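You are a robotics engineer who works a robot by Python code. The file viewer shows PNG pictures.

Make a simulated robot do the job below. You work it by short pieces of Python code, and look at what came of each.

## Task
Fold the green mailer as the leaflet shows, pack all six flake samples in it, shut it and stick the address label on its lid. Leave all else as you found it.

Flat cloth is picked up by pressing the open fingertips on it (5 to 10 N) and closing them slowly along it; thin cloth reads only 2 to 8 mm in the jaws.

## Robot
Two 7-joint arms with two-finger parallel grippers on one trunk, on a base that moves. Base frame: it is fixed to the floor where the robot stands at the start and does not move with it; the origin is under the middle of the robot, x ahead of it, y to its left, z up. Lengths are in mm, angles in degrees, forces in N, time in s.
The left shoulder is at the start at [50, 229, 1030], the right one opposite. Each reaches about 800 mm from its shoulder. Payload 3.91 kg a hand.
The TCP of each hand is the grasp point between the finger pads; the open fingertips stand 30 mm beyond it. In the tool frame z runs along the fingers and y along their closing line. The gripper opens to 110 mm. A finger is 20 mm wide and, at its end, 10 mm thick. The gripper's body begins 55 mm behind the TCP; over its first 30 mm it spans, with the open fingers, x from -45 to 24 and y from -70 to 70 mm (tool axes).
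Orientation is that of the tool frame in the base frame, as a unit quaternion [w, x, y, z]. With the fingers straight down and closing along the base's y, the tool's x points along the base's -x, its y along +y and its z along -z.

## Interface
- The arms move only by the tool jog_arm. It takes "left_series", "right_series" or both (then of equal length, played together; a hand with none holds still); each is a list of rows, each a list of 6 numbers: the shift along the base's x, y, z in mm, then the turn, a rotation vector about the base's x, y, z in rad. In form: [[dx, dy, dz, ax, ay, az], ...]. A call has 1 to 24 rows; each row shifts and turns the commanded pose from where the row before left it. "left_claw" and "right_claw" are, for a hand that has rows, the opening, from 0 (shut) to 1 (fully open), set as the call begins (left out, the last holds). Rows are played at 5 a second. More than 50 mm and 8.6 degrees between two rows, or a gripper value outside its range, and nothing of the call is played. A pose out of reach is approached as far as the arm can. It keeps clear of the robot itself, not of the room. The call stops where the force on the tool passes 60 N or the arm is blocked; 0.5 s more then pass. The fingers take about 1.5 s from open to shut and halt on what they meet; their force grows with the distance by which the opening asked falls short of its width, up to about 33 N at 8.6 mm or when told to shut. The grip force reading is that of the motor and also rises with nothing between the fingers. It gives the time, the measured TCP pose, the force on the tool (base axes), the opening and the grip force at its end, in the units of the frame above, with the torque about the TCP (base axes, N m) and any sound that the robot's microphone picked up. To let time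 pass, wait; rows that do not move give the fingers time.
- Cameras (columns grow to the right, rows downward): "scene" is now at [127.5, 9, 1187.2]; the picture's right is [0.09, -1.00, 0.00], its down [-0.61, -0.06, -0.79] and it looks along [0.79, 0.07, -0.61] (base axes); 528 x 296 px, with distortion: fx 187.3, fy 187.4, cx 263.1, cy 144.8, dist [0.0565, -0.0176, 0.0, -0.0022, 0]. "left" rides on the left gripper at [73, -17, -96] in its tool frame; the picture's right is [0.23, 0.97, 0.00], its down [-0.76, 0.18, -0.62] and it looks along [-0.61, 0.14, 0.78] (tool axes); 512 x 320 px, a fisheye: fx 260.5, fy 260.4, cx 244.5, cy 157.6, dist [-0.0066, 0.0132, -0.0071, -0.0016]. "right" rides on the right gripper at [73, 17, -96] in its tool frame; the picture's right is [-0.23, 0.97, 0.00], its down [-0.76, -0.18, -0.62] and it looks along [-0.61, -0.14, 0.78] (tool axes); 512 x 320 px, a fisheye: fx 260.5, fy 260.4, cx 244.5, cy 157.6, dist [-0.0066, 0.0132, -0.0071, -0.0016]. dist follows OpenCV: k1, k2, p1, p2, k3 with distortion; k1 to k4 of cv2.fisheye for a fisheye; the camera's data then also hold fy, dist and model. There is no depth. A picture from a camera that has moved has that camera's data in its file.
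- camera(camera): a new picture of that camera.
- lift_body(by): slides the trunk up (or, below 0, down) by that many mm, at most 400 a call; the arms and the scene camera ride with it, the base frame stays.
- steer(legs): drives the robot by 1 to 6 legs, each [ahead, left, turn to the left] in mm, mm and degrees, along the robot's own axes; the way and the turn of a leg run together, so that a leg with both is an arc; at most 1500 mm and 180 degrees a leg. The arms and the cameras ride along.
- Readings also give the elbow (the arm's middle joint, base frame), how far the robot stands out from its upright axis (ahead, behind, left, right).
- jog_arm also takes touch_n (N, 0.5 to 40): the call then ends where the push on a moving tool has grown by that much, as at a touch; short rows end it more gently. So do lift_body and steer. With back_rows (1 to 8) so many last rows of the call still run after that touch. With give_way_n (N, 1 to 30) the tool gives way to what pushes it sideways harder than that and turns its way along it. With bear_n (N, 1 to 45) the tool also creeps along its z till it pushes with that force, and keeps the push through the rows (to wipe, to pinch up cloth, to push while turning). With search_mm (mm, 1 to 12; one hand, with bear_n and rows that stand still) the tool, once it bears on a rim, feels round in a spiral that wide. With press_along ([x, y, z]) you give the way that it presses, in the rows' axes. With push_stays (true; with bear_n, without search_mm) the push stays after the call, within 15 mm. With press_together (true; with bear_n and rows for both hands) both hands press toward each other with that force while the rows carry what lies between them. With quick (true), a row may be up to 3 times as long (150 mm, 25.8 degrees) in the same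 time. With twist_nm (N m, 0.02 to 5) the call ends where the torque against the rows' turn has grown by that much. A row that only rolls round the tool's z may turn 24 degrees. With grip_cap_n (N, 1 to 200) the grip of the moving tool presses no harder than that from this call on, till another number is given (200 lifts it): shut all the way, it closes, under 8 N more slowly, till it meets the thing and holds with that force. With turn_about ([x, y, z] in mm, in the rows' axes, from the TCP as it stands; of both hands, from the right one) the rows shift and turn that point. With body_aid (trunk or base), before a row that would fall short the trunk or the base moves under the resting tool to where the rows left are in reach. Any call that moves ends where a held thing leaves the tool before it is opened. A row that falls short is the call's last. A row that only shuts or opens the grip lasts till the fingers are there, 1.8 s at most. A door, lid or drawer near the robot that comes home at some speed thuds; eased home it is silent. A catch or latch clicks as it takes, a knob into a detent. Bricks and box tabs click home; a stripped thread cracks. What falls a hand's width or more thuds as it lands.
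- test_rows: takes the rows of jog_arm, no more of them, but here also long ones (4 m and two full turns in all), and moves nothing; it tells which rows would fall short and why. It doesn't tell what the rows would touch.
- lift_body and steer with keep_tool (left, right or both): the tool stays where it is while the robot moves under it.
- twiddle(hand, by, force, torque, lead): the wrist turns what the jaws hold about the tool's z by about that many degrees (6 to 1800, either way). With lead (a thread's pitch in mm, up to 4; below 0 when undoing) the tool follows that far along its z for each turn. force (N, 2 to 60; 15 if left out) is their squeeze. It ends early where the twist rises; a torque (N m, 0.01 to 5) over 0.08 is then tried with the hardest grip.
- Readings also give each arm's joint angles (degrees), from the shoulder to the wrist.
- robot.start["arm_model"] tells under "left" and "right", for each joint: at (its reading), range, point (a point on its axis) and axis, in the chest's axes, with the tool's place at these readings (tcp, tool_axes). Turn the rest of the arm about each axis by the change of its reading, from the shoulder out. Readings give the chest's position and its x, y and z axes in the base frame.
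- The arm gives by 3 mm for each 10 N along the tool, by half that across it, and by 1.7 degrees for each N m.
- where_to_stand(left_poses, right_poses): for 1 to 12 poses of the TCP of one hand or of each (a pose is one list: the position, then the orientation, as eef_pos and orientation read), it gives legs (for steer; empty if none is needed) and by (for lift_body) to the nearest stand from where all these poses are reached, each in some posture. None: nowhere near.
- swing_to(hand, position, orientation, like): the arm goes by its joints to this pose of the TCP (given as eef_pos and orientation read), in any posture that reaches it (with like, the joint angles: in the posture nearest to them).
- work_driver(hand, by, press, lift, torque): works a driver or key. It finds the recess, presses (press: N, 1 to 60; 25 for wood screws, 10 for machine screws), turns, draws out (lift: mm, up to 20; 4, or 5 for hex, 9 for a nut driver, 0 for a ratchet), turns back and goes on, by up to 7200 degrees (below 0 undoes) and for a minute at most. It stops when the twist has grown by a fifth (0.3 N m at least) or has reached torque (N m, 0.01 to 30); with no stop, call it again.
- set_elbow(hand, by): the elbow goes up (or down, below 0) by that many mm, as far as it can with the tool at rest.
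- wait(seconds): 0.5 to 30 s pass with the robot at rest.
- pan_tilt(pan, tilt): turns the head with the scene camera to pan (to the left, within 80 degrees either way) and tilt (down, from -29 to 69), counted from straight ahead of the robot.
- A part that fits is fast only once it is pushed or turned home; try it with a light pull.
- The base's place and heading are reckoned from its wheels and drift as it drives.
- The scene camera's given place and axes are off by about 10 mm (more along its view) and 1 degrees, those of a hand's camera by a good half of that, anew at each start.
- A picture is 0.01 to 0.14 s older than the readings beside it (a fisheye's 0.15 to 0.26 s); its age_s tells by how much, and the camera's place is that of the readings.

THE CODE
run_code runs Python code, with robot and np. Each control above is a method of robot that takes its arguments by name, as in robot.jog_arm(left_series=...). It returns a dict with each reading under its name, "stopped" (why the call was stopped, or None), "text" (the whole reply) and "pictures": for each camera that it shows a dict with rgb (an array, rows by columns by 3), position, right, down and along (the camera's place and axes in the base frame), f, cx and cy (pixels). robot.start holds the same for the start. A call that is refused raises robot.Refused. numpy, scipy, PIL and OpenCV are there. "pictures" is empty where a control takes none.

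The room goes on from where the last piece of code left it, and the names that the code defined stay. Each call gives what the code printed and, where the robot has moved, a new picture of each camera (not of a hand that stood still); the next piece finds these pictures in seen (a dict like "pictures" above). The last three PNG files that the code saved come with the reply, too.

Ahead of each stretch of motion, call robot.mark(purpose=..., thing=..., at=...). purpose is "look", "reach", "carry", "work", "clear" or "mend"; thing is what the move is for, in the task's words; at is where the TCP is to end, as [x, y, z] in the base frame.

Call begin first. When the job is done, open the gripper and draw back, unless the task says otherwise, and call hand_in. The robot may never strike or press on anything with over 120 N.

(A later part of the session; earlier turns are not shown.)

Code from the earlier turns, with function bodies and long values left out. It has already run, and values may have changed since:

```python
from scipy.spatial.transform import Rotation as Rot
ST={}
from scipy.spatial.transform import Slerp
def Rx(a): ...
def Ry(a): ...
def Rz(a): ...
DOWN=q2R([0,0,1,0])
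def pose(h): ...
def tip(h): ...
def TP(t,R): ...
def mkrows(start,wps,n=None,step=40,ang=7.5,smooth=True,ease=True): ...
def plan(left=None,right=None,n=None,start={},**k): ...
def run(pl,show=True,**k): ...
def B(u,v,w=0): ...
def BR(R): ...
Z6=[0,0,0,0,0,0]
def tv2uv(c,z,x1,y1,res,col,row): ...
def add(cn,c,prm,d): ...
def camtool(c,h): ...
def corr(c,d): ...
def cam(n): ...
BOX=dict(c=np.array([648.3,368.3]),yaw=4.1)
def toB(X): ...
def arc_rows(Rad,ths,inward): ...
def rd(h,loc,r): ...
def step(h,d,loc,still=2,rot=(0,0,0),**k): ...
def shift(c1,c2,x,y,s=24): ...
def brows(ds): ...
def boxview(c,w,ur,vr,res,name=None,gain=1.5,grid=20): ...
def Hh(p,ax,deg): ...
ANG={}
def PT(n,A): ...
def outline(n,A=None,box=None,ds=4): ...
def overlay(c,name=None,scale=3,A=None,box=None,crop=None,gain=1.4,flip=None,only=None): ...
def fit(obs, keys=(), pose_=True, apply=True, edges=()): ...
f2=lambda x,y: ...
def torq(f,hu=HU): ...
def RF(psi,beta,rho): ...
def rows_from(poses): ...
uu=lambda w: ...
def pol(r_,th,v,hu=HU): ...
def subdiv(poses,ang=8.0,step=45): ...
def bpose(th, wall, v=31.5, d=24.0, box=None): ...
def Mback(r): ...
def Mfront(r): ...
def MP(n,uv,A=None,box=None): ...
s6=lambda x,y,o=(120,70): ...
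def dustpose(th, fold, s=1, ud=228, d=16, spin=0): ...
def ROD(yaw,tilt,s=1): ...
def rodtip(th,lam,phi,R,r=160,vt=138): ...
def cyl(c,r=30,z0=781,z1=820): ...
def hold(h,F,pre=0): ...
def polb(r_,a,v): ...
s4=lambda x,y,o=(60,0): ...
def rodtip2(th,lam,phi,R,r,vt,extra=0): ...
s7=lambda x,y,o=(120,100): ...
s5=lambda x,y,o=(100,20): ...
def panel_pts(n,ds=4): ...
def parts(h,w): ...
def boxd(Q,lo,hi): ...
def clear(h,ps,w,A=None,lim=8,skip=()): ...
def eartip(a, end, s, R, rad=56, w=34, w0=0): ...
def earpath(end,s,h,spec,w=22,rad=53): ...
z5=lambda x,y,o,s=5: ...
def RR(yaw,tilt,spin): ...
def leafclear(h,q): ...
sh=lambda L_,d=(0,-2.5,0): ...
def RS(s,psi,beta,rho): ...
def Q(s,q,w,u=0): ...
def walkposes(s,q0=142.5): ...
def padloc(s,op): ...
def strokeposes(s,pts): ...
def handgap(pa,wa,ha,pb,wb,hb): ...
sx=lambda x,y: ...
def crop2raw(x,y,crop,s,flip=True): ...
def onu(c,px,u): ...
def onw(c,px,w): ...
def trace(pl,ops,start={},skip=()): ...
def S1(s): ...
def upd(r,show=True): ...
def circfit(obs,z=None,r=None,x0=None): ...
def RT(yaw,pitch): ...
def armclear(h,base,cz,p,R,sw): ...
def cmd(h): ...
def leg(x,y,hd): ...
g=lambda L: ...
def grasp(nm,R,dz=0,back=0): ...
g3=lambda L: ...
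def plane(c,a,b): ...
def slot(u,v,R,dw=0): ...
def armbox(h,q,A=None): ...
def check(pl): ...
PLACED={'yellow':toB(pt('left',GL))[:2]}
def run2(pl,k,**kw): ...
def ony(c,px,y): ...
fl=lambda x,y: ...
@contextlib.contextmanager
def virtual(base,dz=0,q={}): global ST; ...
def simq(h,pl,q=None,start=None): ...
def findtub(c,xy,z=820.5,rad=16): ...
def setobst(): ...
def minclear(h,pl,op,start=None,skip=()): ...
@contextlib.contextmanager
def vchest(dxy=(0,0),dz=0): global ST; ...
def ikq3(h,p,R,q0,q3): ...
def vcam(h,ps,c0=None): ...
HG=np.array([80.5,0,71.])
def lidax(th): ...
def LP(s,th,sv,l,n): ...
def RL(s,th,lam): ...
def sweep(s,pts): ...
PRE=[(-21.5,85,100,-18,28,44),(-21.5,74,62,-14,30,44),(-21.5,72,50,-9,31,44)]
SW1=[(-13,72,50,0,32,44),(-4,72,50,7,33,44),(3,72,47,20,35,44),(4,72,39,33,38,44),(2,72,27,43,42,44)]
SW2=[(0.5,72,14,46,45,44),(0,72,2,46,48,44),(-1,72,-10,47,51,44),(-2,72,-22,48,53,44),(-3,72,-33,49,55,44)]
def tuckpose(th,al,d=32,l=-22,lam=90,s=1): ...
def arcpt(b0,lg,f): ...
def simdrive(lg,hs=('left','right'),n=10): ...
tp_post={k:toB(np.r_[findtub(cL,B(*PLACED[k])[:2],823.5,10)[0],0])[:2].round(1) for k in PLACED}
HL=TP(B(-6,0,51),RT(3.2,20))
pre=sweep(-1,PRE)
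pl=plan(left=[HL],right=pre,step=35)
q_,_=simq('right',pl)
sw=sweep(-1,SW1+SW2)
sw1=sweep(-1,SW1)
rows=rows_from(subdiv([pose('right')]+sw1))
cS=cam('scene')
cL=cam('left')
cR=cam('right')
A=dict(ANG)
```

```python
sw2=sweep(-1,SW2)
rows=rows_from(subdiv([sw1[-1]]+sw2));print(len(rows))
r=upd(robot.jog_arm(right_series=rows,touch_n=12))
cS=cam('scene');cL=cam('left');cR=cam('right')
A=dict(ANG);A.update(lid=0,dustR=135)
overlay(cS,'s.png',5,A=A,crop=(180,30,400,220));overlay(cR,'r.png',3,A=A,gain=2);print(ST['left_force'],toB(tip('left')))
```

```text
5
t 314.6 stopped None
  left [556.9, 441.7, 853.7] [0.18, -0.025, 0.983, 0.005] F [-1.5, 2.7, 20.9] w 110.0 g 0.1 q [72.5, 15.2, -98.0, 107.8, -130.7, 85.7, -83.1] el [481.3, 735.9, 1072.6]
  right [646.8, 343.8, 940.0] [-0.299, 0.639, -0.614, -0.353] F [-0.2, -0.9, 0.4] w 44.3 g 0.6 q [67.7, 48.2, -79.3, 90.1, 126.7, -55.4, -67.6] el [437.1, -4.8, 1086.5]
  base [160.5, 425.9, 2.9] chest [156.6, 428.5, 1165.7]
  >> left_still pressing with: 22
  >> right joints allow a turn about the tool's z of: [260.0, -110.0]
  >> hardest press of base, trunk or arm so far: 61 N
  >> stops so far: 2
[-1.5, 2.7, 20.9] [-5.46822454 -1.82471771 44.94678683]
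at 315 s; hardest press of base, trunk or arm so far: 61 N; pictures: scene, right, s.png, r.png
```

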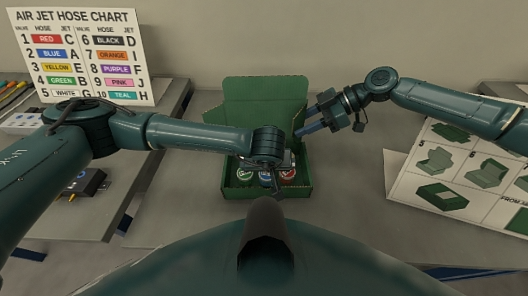

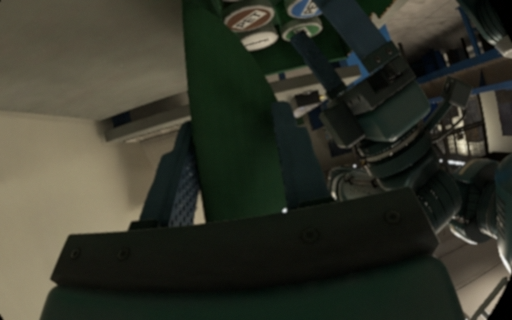

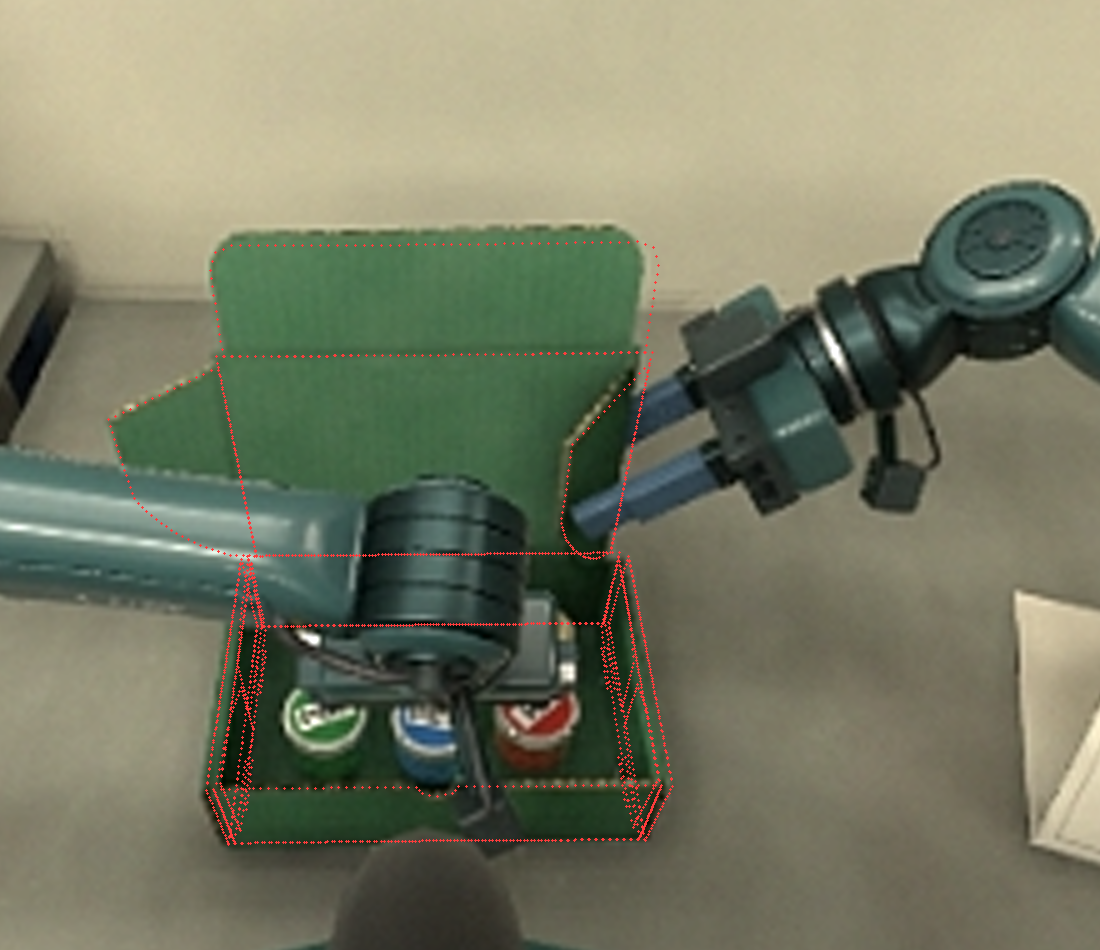

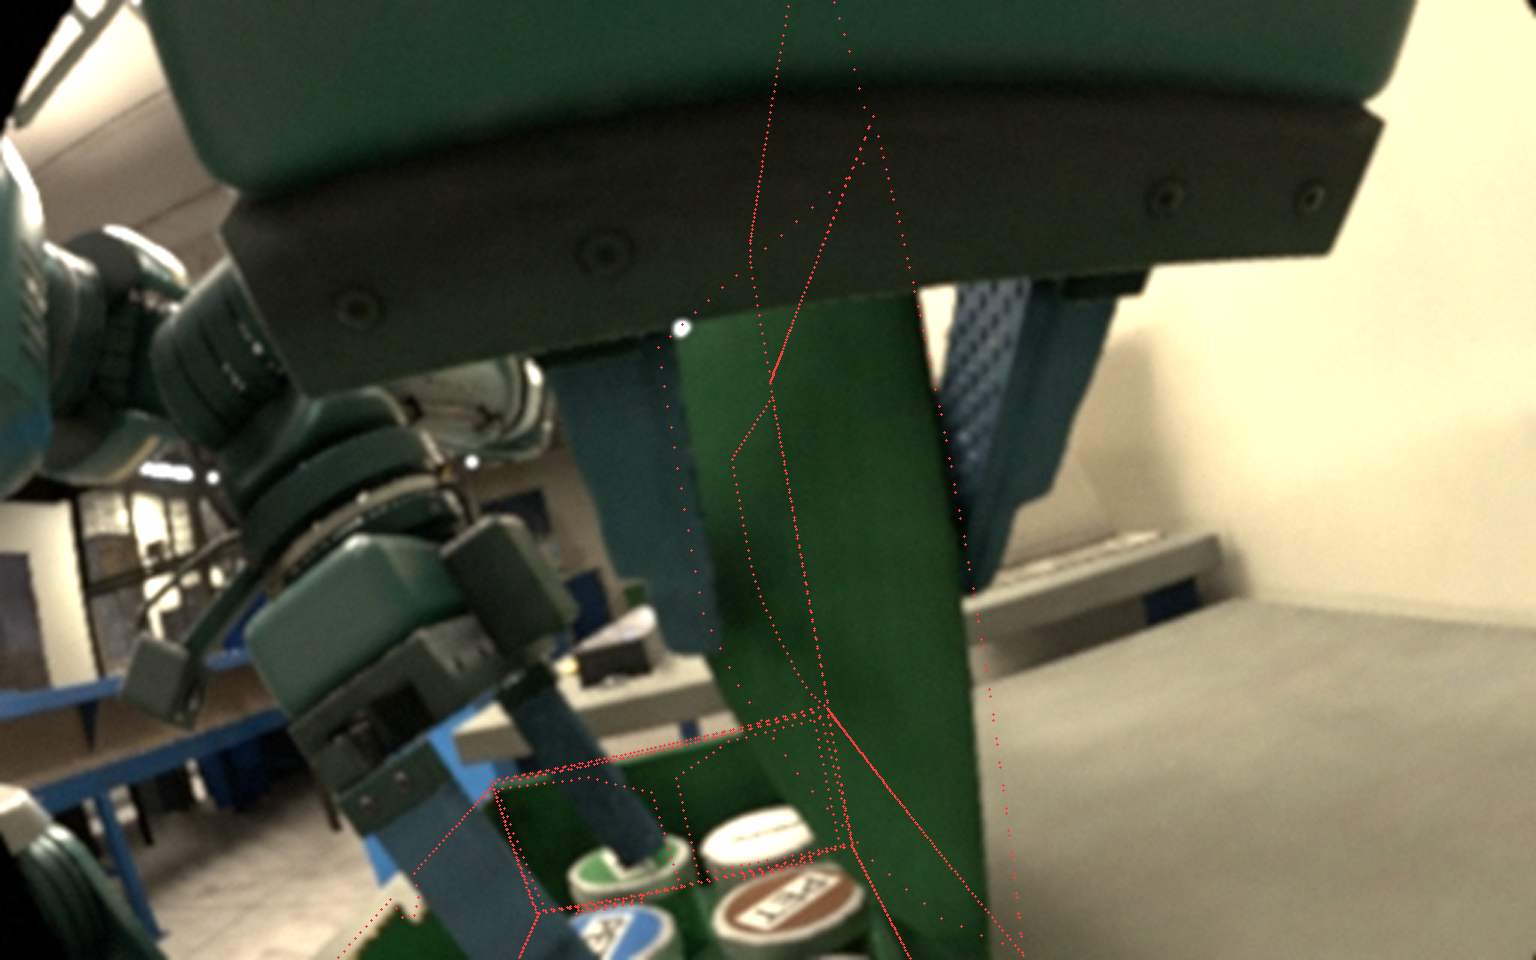

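```python
r=upd(robot.jog_arm(right_series=[Z6]*3,right_claw=28/110))
cS=cam('scene');cR=cam('right')
A=dict(ANG);A.update(lid=3,dustR=149)
overlay(cS,'s.png',5,A=A,crop=(180,30,400,220));overlay(cR,'r.png',3,A=A,gain=2);print(ST['left_force'],toB(tip('left')))
```

```text
t 316.2 stopped None
  left [556.9, 441.7, 853.7] [0.181, -0.025, 0.983, 0.004] F [-0.7, 2.0, 20.6] w 110.0 g 0.0 q [72.5, 15.1, -98.0, 107.7, -130.7, 85.7, -83.1] el [481.3, 735.9, 1072.6]
  right [647.2, 343.5, 940.1] [-0.294, 0.641, -0.613, -0.356] F [-2.8, -1.8, 0.6] w 30.9 g 9.0 q [67.7, 47.8, -79.2, 89.3, 127.0, -56.5, -67.8] el [436.9, -3.5, 1084.9]
  base [160.5, 425.8, 2.9] chest [156.5, 428.6, 1165.7]
  >> left_mean force: [-1.91, 1.69, 20.62]
  >> left_still pressing with: 22
  >> right_mean force: [-1.14, -1.4, 0.46]
  >> right joints allow a turn about the tool's z of: [260.0, -110.0]
  >> hardest press of base, trunk or arm so far: 61 N
  >> stops so far: 2
[-0.7, 2.0, 20.6] [-5.41478556 -1.88550404 44.96722787]
at 316 s; hardest press of base, trunk or arm so far: 61 N; pictures: scene, right, s.png, r.png
```

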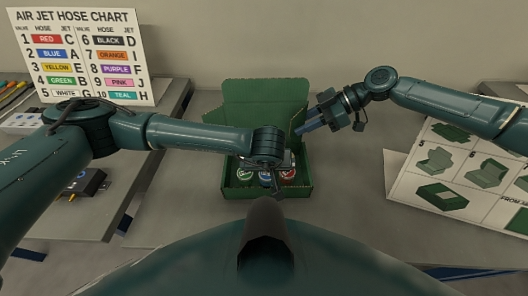

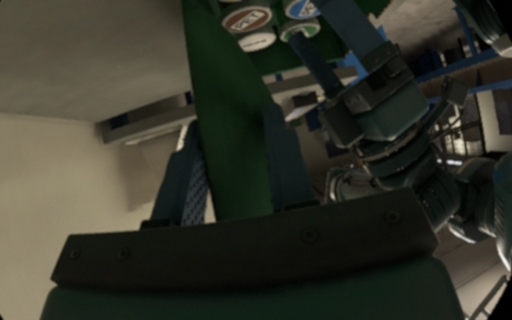

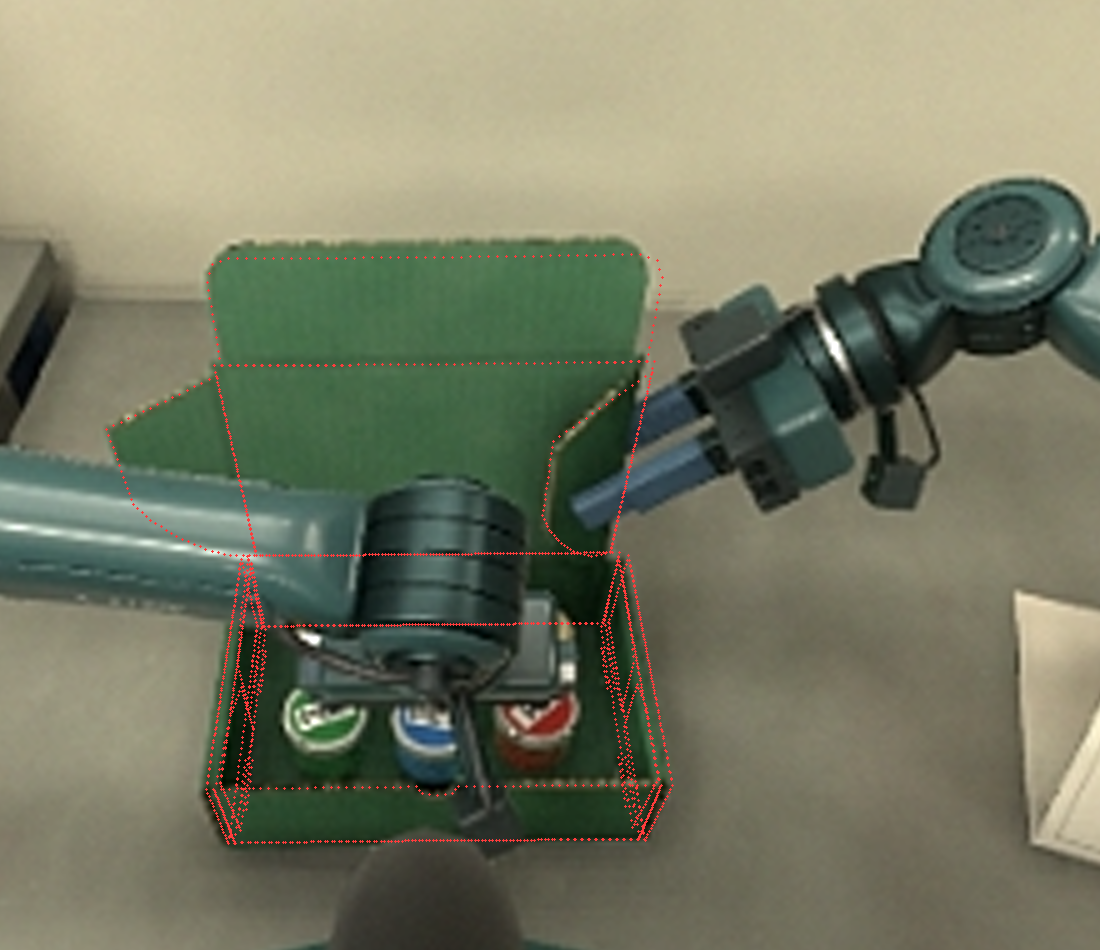

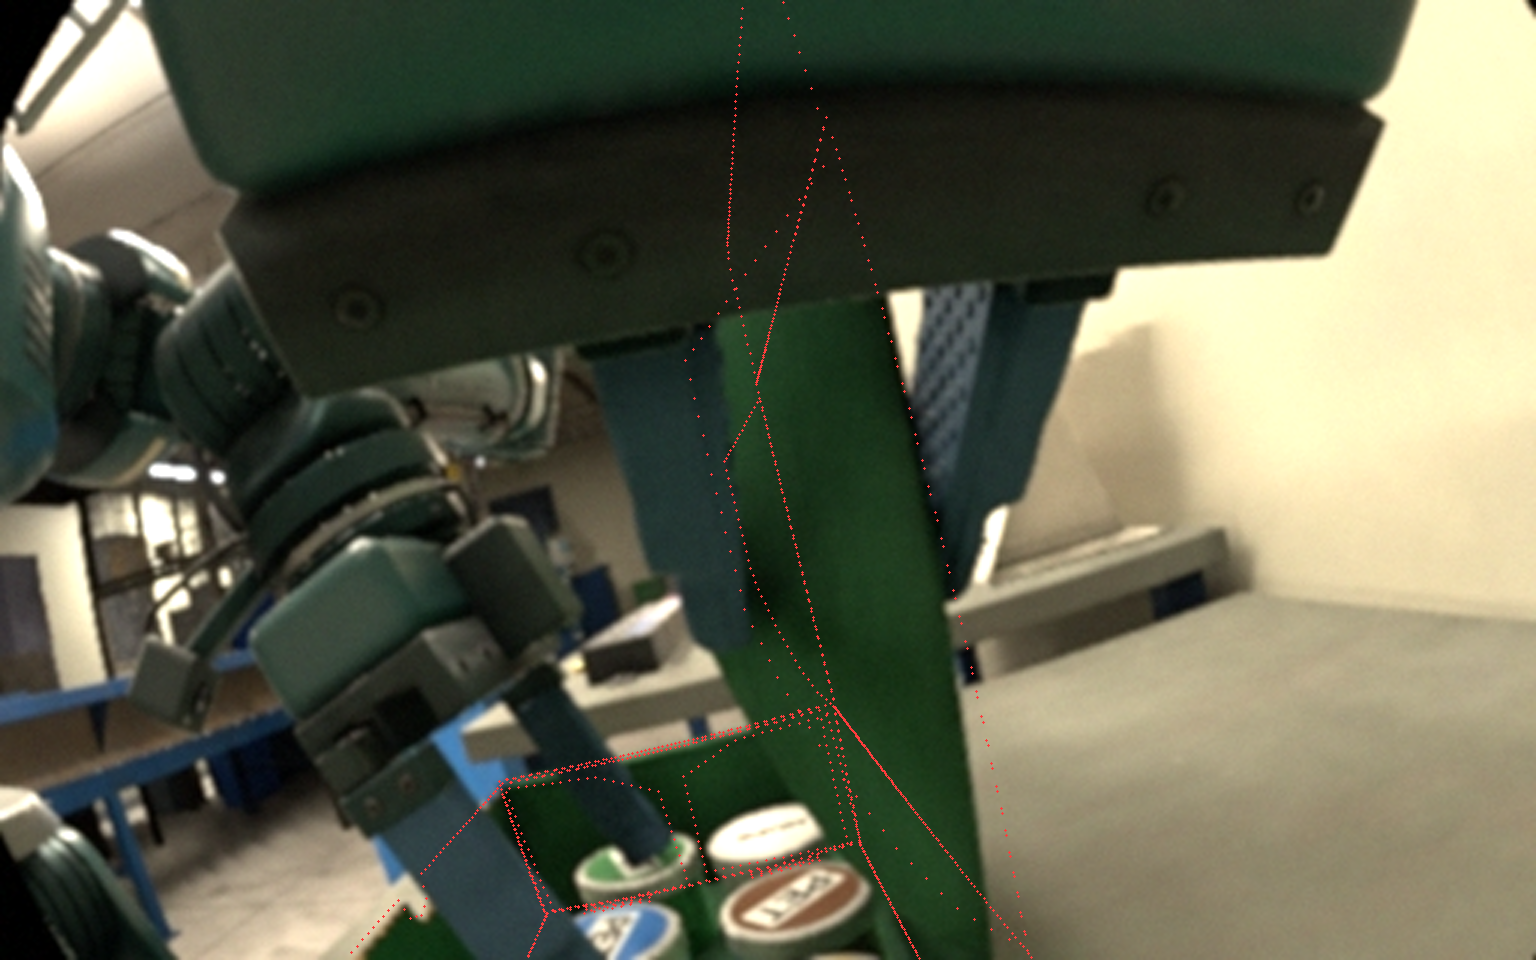

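```python
r=upd(robot.jog_arm(right_series=[Z6]*2,right_claw=22.5/110),False);print(ST['right_gripper_width'],ST['right_grasp_force'])
cR2=cam('right');cS2=cam('scene')
ANG.update(lid=0,dustR=100)
p0=pose('right')
out1=(p0[0]-BR(Rot.identity()).apply([3,45,-12]),p0[1])
out2=TP(B(25,-165,158),BR(Rz(68)*Ry(-40)*DOWN))
print(toB(tip('right')),(BR(Rot.identity()).inv()*p0[1]*DOWN.inv()).as_euler('ZYX',degrees=True))
A=dict(ANG);A.update(lid=3,dustR=149)
overlay(cS2,'s.png',5,A=A,crop=(180,30,400,220));
```

```text
30.3 12.1
[ 66.98997118 -80.34363026 142.22039082] [ 86.33058577 -54.85779274   5.8073309 ]
at 317 s; hardest press of base, trunk or arm so far: 61 N; pictures: scene, s.png
```

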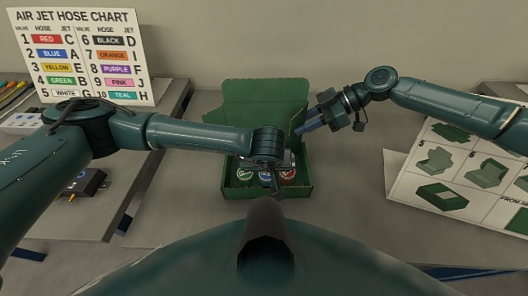

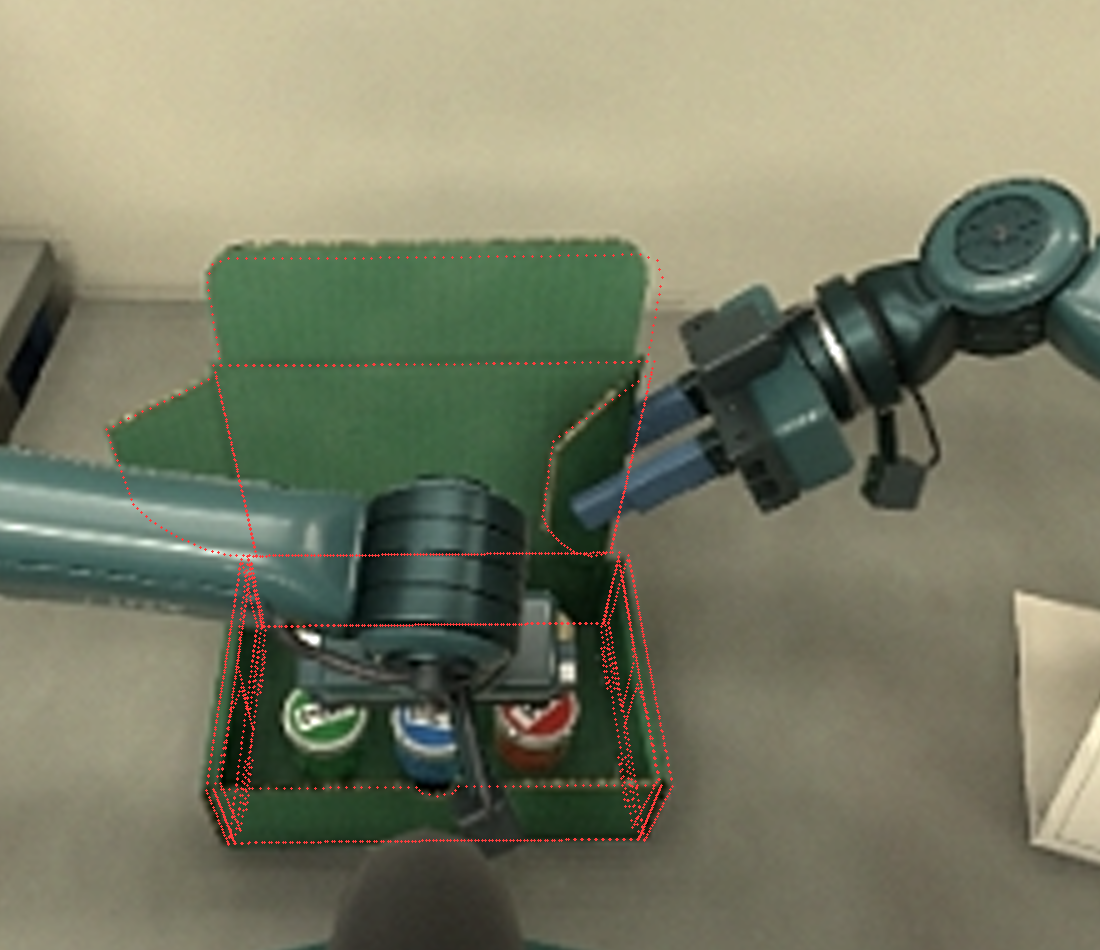

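```python
r=upd(robot.jog_arm(right_series=[Z6]*2,right_claw=23/110,grip_cap_n=200),False);print(ST['right_gripper_width'],ST['right_grasp_force'],ST['right_force'],ST['right_torque'])
cR2=cam('right');cS2=cam('scene')
overlay(cS2,'s.png',5,A=A,crop=(180,30,400,220));overlay(cR2,'r.png',3,A=A,gain=2);
```

```text
29.8 30.0 [-1.2, -3.9, 0.7] [0.05, 0.06, 0.69]
at 317 s; hardest press of base, trunk or arm so far: 61 N; pictures: scene, s.png, r.png
```

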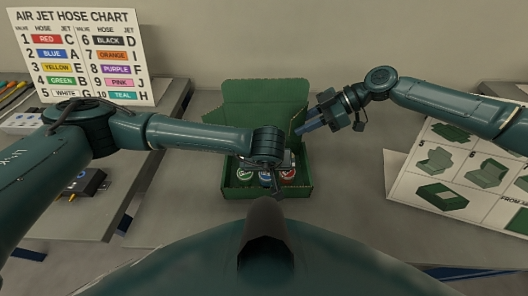

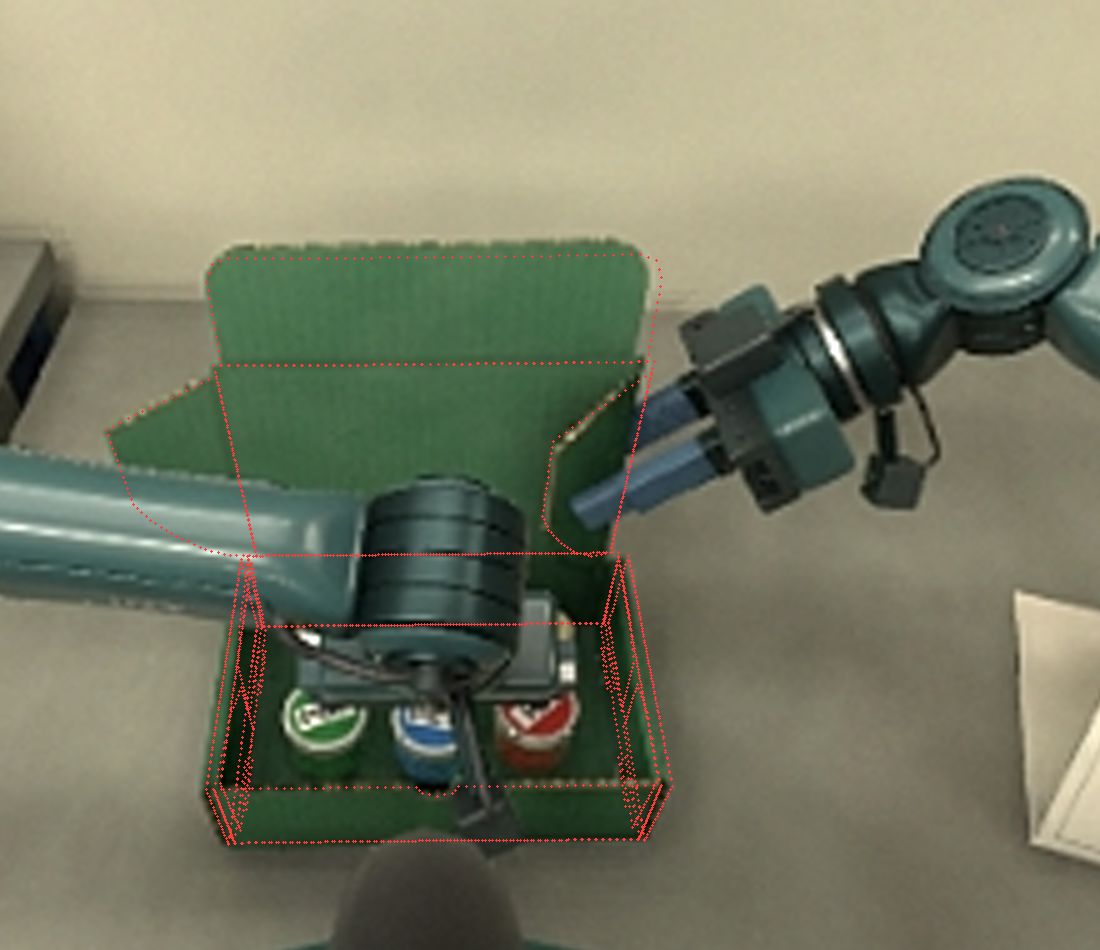

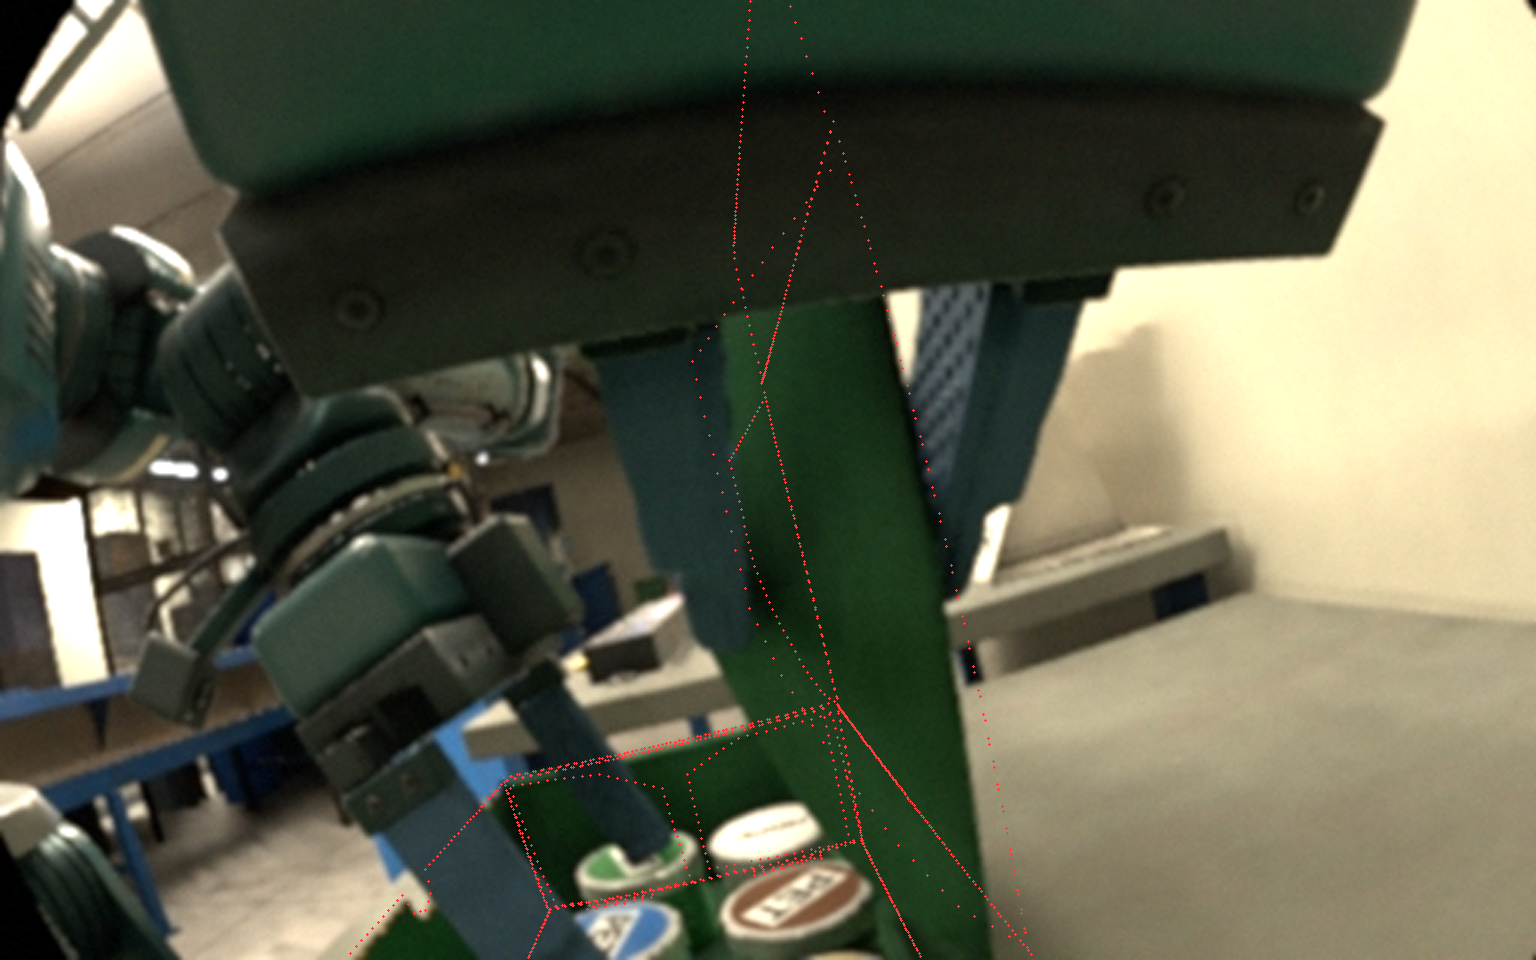

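```python
p0=cmd('right')
out1=(p0[0]+Rz(BOX['yaw']).apply([0,-52,12]),p0[1])
out2=TP(B(40,-160,160),BR(Rz(75)*Ry(48)*DOWN))
print(toB(out2[0]),toB(p0[0]))
print((out2[1]*p0[1].inv()).magnitude()*57.3)
out2=TP(B(40,-160,160),BR(Rz(72)*Ry(-48)*DOWN));print((out2[1]*p0[1].inv()).magnitude()*57.3)
pl=plan(right=[out1,out2],start={'right':p0},step=22)
ANG.update(lid=2,dustR=94)
trace(pl,{'right':50},start={'right':p0},skip=('dustR',));check(pl)
```

```text
[  45.77020102 -138.46531661  180.07391819] [  68.78963823 -103.25478856  159.05      ]
103.56351926342916
20.72743759843683
0  r [ 68. -88. 144.] [] 48
1  r [  68. -107.  148.] [] 58
2  r [  68. -125.  152.] [] 70
3  r [  67. -141.  156.] [] 80
4  r [  60. -152.  159.] [] 84
5  r [  48. -159.  160.] [] 81
6  r [  40. -160.  160.] [] 77
right arm-box 123
right q_end [ 72.  69. -83. 111. 112. -44. -45.] maxerr 0.0 elbow [ 358.  -72. 1127.] leaflet clear (arm,hand) [28 14]
7 rows: every row is in reach
at 317 s; hardest press of base, trunk or arm so far: 61 N; pictures: scene
```

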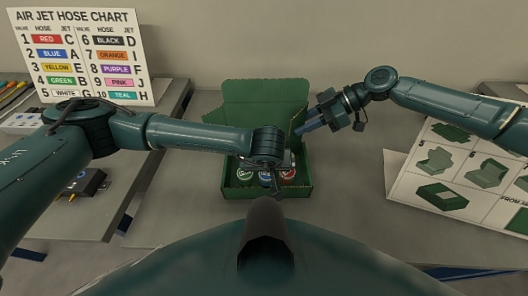

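```python
out1=TP(B(67,-122,160),BR(Rz(88)*Ry(-46)*DOWN))
out2=TP(B(52,-142,172),BR(Rz(80)*Ry(-33)*DOWN))
pl=plan(right=[out1,out2],start={'right':p0},step=22)
trace(pl,{'right':50},start={'right':p0});check(pl)
```

```text
0  r [ 67. -87. 145.] ['tip+/dustR:-5', 'tip-/lid:8', 'fin+/dustR:-5'] 48
1  r [  67. -104.  152.] ['tip+/dustR:-5', 'tip-/lid:8', 'tip-/dustR:8'] 56
2  r [  67. -121.  160.] ['tip+/dustR:5'] 67
3  r [  64. -133.  166.] [] 72
4  r [  57. -140.  171.] [] 73
5  r [  52. -142.  172.] [] 71
right arm-box 120
right q_end [ 84.  57. -87. 106. 105. -61. -37.] maxerr 0.0 elbow [ 415.  -37. 1147.] leaflet clear (arm,hand) [54 51]
6 rows: every row is in reach
at 317 s; hardest press of base, trunk or arm so far: 61 N; pictures: scene
```

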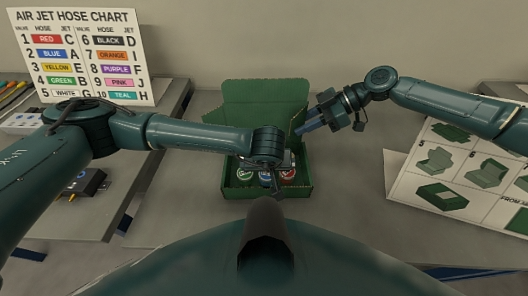

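```python
robot.mark(purpose='clear',thing='right dust flap',at=[float(x) for x in out2[0]])
pl={'right_series':[Z6]+pl['right_series']}
r=run(pl,right_claw=0.46)
cS=cam('scene');cR=cam('right');cL=cam('left')
overlay(cS,'s.png',5,crop=(180,30,400,220));overlay(cR,'r.png',3,gain=2);
```

```text
t 320.5 stopped None
  left [556.9, 441.7, 853.7] [0.18, -0.025, 0.983, 0.004] F [-2.0, 4.4, 23.6] w 110.0 g 0.0 q [72.5, 15.1, -98.0, 107.7, -130.7, 85.7, -83.1] el [481.3, 735.9, 1072.6]
  right [631.1, 290.8, 976.6] [0.217, -0.631, 0.722, 0.183] F [-0.6, 0.0, -0.5] w 50.7 g 0.1 q [83.8, 57.1, -87.7, 106.3, 103.9, -59.8, -35.2] el [417.3, -34.4, 1146.8]
  base [160.5, 425.9, 2.9] chest [156.5, 428.9, 1165.7]
  >> left_still pressing with: 22
  >> right joints allow a turn about the tool's z of: [210.0, -130.0]
  >> hardest press of base, trunk or arm so far: 61 N
  >> stops so far: 2
at 320 s; hardest press of base, trunk or arm so far: 61 N; pictures: scene, right, s.png, r.png
```

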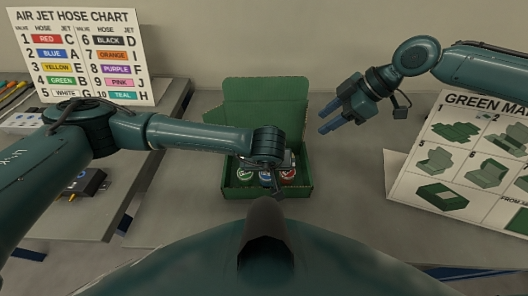

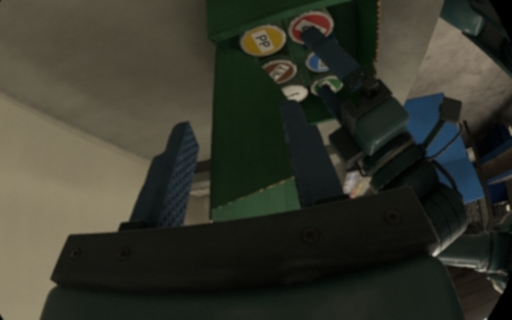

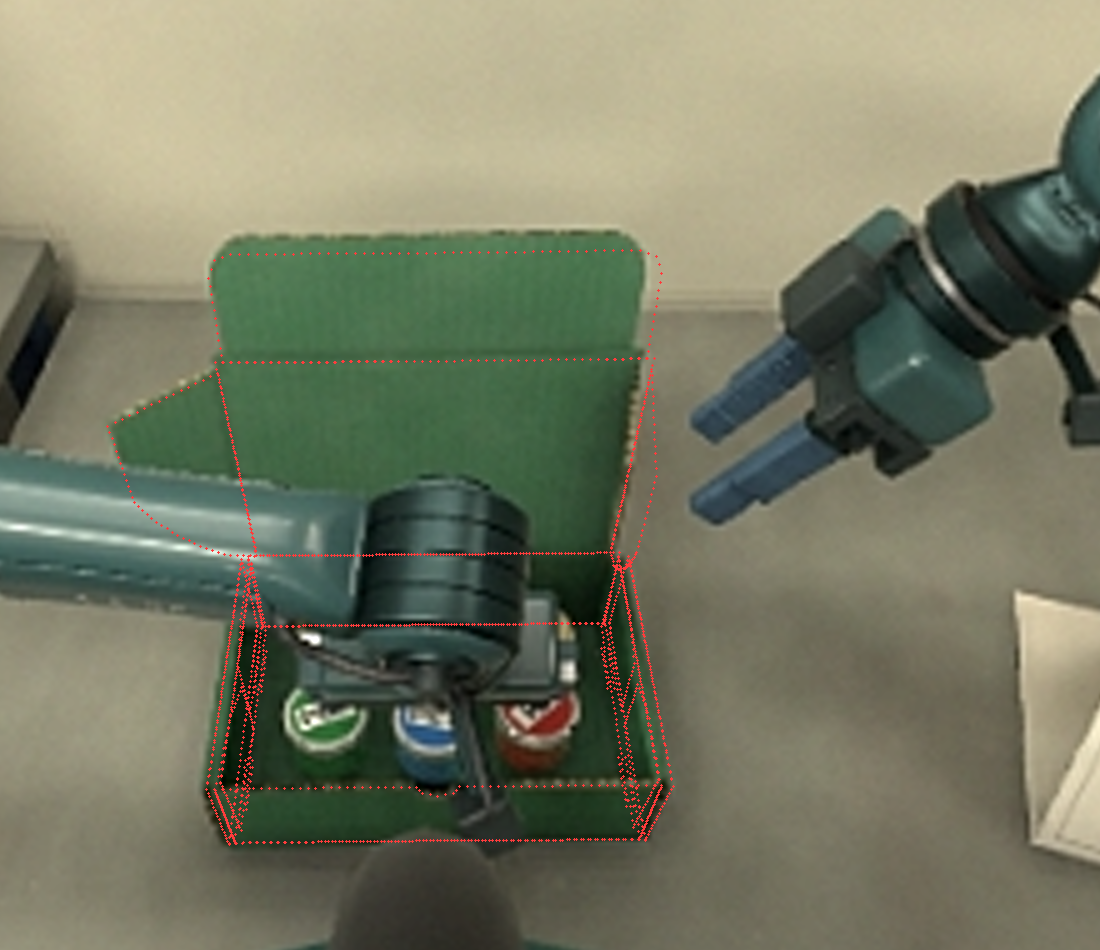

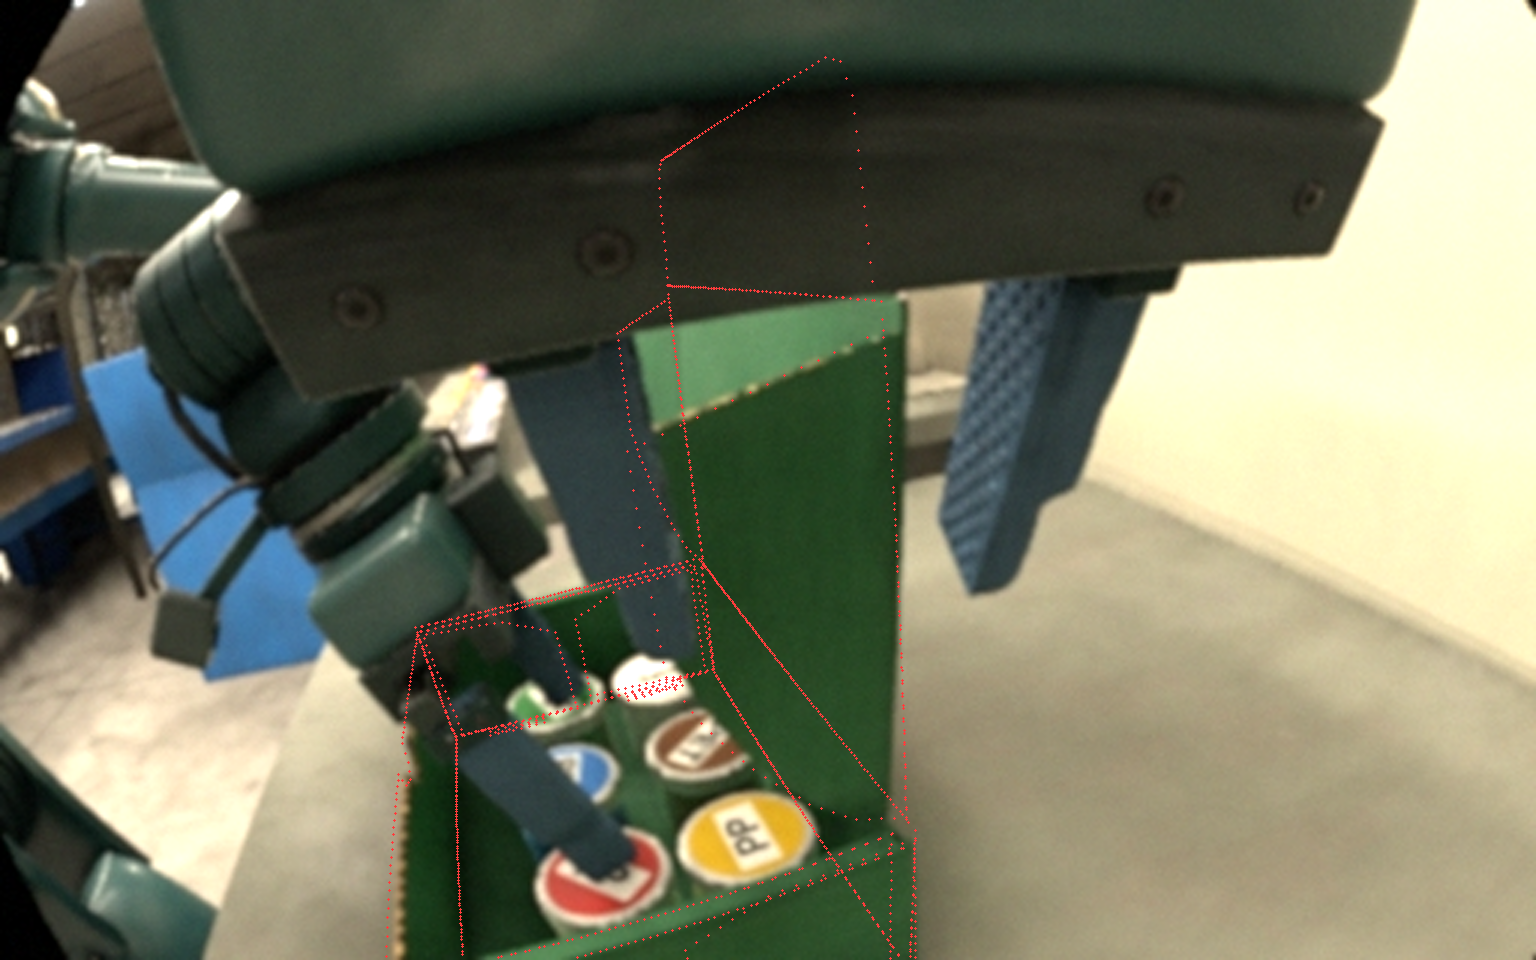

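```python
ANG.update(lid=0.5,dustR=103)
TH=-3.0
def tuckpose(th,al,d=26,l=-24,lam=72,s=1,fl=-1,off=0):
    es,en=lidax(th);a=np.radians(al);et=np.cos(a)*es+np.sin(a)*en;ey=-np.sin(a)*es+np.cos(a)*en
    el=np.array([0,s,0.]);z=-(np.cos(np.radians(lam))*et+np.sin(np.radians(lam))*el);y=fl*ey
    R=BR(Rot.from_matrix(np.c_[np.cross(y,z),y,z]))
    return TP(B(*(HG+146.7*es+d*et+off*ey+[0,s*(105+l),0])),R)
for fl in (1,-1):
    q=np.array(ST['left_joint angles'])
    pp=tuckpose(TH,0,d=40,l=18,fl=fl)
    Lw=[TP(B(-25,0,100),RT(3.2,20)),TP(B(-10,120,190),Slerp([0,1],Rot.concatenate([RT(3.2,20),pp[1]]))(0.5)),pp]
    pl=plan(left=Lw,start={'left':cmd('left')})
    q,i=simq('left',pl,start=cmd('left'));print(fl,len(pl['left_series']),i)
    ps=[pp]+[tuckpose(TH,a,fl=fl) for a in range(0,113,8)]
    q,i=simq('left',{'left_series':rows_from(ps)},q,pp);print(i)
    A=dict(ANG)
    for a in (0,50,80,104):
        A['tuck']=a;print(a,clear('left',tuckpose(TH,a,fl=fl),3,A,lim=15,skip=('tuck',)),handgap(tuckpose(TH,a,fl=fl),3,'left',HL,110,'right'))
    pre=sweep(1,[(TH,85,100,-8,40,44)])
    pl2=plan(left=pre,start={'left':ps[-1]});q,i=simq('left',pl2,q,ps[-1]);print(len(pl2['left_series']),i)
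```

```text
1 20 {'err': np.float64(0.001), 'leaf': [351, 284], 'box': 116, 'q': [58.0, 49.0, -53.0, 86.0, -45.0, 67.0, -68.0], 'el': [372.0, 893.0, 1063.0]}
{'err': np.float64(0.058), 'leaf': [558, 447], 'box': 52, 'q': [12.0, -0.0, 10.0, 101.0, -90.0, 82.0, -172.0], 'el': [281.0, 666.0, 867.0]}
0 [] (100, ('tip+', 'wrist'))
50 ['bump/dustL:14'] (77, ('tip+', 'wrist'))
80 ['body/dustL:11', 'bump/dustL:8'] (70, ('tip+', 'wrist'))
104 ['tip+/lid:12', 'body/dustL:-1', 'bump/dustL:4'] (71, ('tip-', 'wrist'))
17 {'err': np.float64(0.001), 'leaf': [561, 453], 'box': 38, 'q': [46.0, 21.0, -7.0, 72.0, -114.0, 113.0, -69.0], 'el': [413.0, 780.0, 980.0]}
-1 17 {'err': np.float64(1.552), 'leaf': [351, 284], 'box': 82, 'q': [26.0, 53.0, -22.0, 104.0, -83.0, 60.0, -172.0], 'el': [284.0, 908.0, 1001.0]}
{'err': np.float64(2.175), 'leaf': [626, 451], 'box': 77, 'q': [38.0, 49.0, -55.0, 89.0, -164.0, -52.0, -172.0], 'el': [327.0, 889.0, 1003.0]}
0 [] (100, ('tip-', 'wrist'))
50 [] (77, ('tip-', 'wrist'))
80 ['body/dustL:13'] (70, ('tip-', 'wrist'))
104 ['tip-/lid:12', 'body/dustL:-1'] (71, ('tip+', 'wrist'))
14 {'err': np.float64(3.12), 'leaf': [355, 243], 'box': -39, 'q': [78.0, -23.0, -147.0, 2.0, -164.0, -115.0, 126.0], 'el': [473.0, 543.0, 1093.0]}
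at 320 s; hardest press of base, trunk or arm so far: 61 N; pictures: none, as the robot has not moved
```

```python
for lam in (60,72,85):
  for the in (-12,-22,-30):
    q=np.array(ST['left_joint angles'])
    pp=tuckpose(TH,0,d=26+42/np.tan(np.radians(lam)),l=22,fl=1,lam=lam)
    Lw=[TP(B(-25,0,100),RT(3.2,20)),TP(B(-10,120,190),Slerp([0,1],Rot.concatenate([RT(3.2,20),pp[1]]))(0.5)),pp]
    pl=plan(left=Lw,start={'left':cmd('left')})
    q,i=simq('left',pl,start=cmd('left'))
    ps=[pp]+[tuckpose(TH+(the-TH)*a/104,a,fl=1,lam=lam,l=-19) for a in range(0,105,8)]
    q,i2=simq('left',{'left_series':rows_from(ps)},q,pp)
    A=dict(ANG);A.update(tuck=104,lid=the+3.5)
    print(lam,the,i['err'],i['q'],i2['err'],i2['q'],i2['el'],clear('left',ps[-1],3,A,lim=15,skip=('tuck',)))
```

```text
60 -12 0.001 [66.0, 48.0, -55.0, 87.0, -56.0, 73.0, -57.0] 0.0 [17.0, 42.0, -29.0, 109.0, -66.0, 27.0, -158.0] [273.0, 863.0, 944.0] ['tip+/lid:13', 'body/dustL:9']
60 -22 0.001 [66.0, 48.0, -55.0, 87.0, -56.0, 73.0, -57.0] 0.0 [27.0, 45.0, -37.0, 105.0, -68.0, 26.0, -142.0] [303.0, 875.0, 970.0] ['tip+/lid:13', 'body/dustL:8']
60 -30 0.001 [66.0, 48.0, -55.0, 87.0, -56.0, 73.0, -57.0] 0.0 [34.0, 45.0, -41.0, 101.0, -70.0, 29.0, -132.0] [324.0, 875.0, 983.0] ['tip+/lid:13', 'body/dustL:8']
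72 -12 0.001 [58.0, 49.0, -53.0, 86.0, -45.0, 68.0, -68.0] 0.0 [23.0, 39.0, -27.0, 100.0, -57.0, 45.0, -166.0] [298.0, 852.0, 944.0] ['tip+/lid:12', 'fin+/dustL:15', 'body/dustL:3', 'bump/dustL:9']
72 -22 0.001 [58.0, 49.0, -53.0, 86.0, -45.0, 68.0, -68.0] 0.0 [30.0, 39.0, -32.0, 94.0, -56.0, 45.0, -155.0] [323.0, 854.0, 960.0] ['tip+/lid:12', 'fin+/dustL:15', 'body/dustL:3', 'bump/dustL:9']
72 -30 0.001 [58.0, 49.0, -53.0, 86.0, -45.0, 68.0, -68.0] 0.0 [35.0, 38.0, -36.0, 89.0, -56.0, 47.0, -147.0] [341.0, 851.0, 970.0] ['tip+/lid:12', 'fin+/dustL:15', 'body/dustL:3', 'bump/dustL:9']
85 -12 0.001 [51.0, 48.0, -51.0, 83.0, -33.0, 66.0, -81.0] 0.001 [31.0, 35.0, -29.0, 87.0, -52.0, 63.0, -170.0] [336.0, 836.0, 952.0] ['tip+/lid:12', 'tip+/dustL:13', 'tip-/lid:15', 'fin+/lid:12', 'fin+/dustL:-1', 'fin-/dustL:15', 'body/dustL:2', 'bump/dustL:12']
85 -22 0.001 [51.0, 48.0, -51.0, 83.0, -33.0, 66.0, -81.0] 0.001 [37.0, 34.0, -34.0, 80.0, -49.0, 64.0, -163.0] [358.0, 835.0, 967.0] ['tip+/lid:12', 'tip+/dustL:13', 'tip-/lid:15', 'fin+/lid:12', 'fin+/dustL:-1', 'fin-/dustL:14', 'body/dustL:2', 'bump/dustL:12']
85 -30 0.001 [51.0, 48.0, -51.0, 83.0, -33.0, 66.0, -81.0] 0.001 [41.0, 33.0, -37.0, 74.0, -47.0, 65.0, -157.0] [375.0, 828.0, 976.0] ['tip+/lid:12', 'tip+/dustL:13', 'tip-/lid:15', 'fin+/lid:12', 'fin+/dustL:-1', 'fin-/dustL:14', 'body/dustL:2', 'bump/dustL:12']
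at 320 s; hardest press of base, trunk or arm so far: 61 N; pictures: none, as the robot has not moved
```

```python
LAM=62
pp=tuckpose(TH,0,d=26+38/np.tan(np.radians(LAM)),l=18,fl=1,lam=LAM)
c0=cmd('left')
sl_=Slerp([0,1],Rot.concatenate([RT(3.2,20),pp[1]]))
Lw=[(pose('left')[0]+[-6,0,22],c0[1]),TP(B(-25,15,105),sl_(0.08)),TP(B(-15,110,200),sl_(0.5)),TP(B(55,135,262),sl_(0.88)),pp]
HR=TP(B(-6,-1,51),RT(3.2,20))
Rw_=[TP(B(-5,-135,160),BR(Rz(55)*Ry(-22)*DOWN)),TP(B(-28,-60,125),RT(25,20)),TP(B(-20,-5,85),RT(6,20)),HR]
pl=plan(left=Lw,start={'left':c0},step=35);n=len(pl['left_series'])
pl['right_series']=[Z6]*3+mkrows(pose('right'),Rw_,n-3,step=35);print(n)
trace(pl,{'left':lambda i:110 if i<6 else 45,'right':110},start={'left':c0});check(pl)
```

```text
18
0  l [-8. -3. 50.] ['tip+/green:4', 'tip-/red:6'] r [  53. -141.  171.] [] 50
1  l [-17.   2.  82.] [] r [  53. -141.  171.] [] 56
2  l [-25.  16. 107.] [] r [  53. -141.  171.] [] 72
3  l [-26.  31. 126.] [] r [  44. -141.  170.] [] 81
4  l [-25.  47. 142.] [] r [  28. -140.  168.] [] 92
5  l [-24.  63. 156.] [] r [  14. -139.  166.] [] 110
6  l [-22.  80. 169.] [] r [   2. -137.  163.] [] 146
7  l [-20.  94. 182.] [] r [  -7. -134.  159.] [] 160
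8  l [-17. 105. 193.] [] r [ -14. -126.  155.] [] 167
9  l [-13. 113. 205.] [] r [ -20. -113.  149.] [] 167
10  l [ -6. 120. 218.] [] r [-25. -97. 143.] [] 161
11  l [  4. 126. 231.] [] r [-28. -79. 135.] [] 155
12  l [ 17. 131. 243.] [] r [-28. -62. 126.] [] 145
13  l [ 31. 135. 253.] [] r [-26. -44. 117.] [] 133
14  l [ 46. 136. 260.] [] r [-24. -22. 105.] [] 118
15  l [ 62. 134. 263.] [] r [-21.  -7.  89.] [] 111
16  l [ 80. 127. 264.] [] r [-12.  -2.  64.] [] 112
17  l [ 91. 123. 264.] [] r [-6. -1. 51.] ['tip+/green:7', 'tip-/red:7'] 114
left arm-box 124
right arm-box 92
left q_end [ 65.  49. -55.  88. -54.  72. -58.] maxerr 0.001 elbow [ 386.  892. 1086.] leaflet clear (arm,hand) [356 288]
right q_end [  76.   17. -101.  110.   53.  -83.   98.] maxerr 0.0 elbow [ 514.  144. 1092.] leaflet clear (arm,hand) [113  77]
18 rows: every row is in reach
at 320 s; hardest press of base, trunk or arm so far: 61 N; pictures: scene
```

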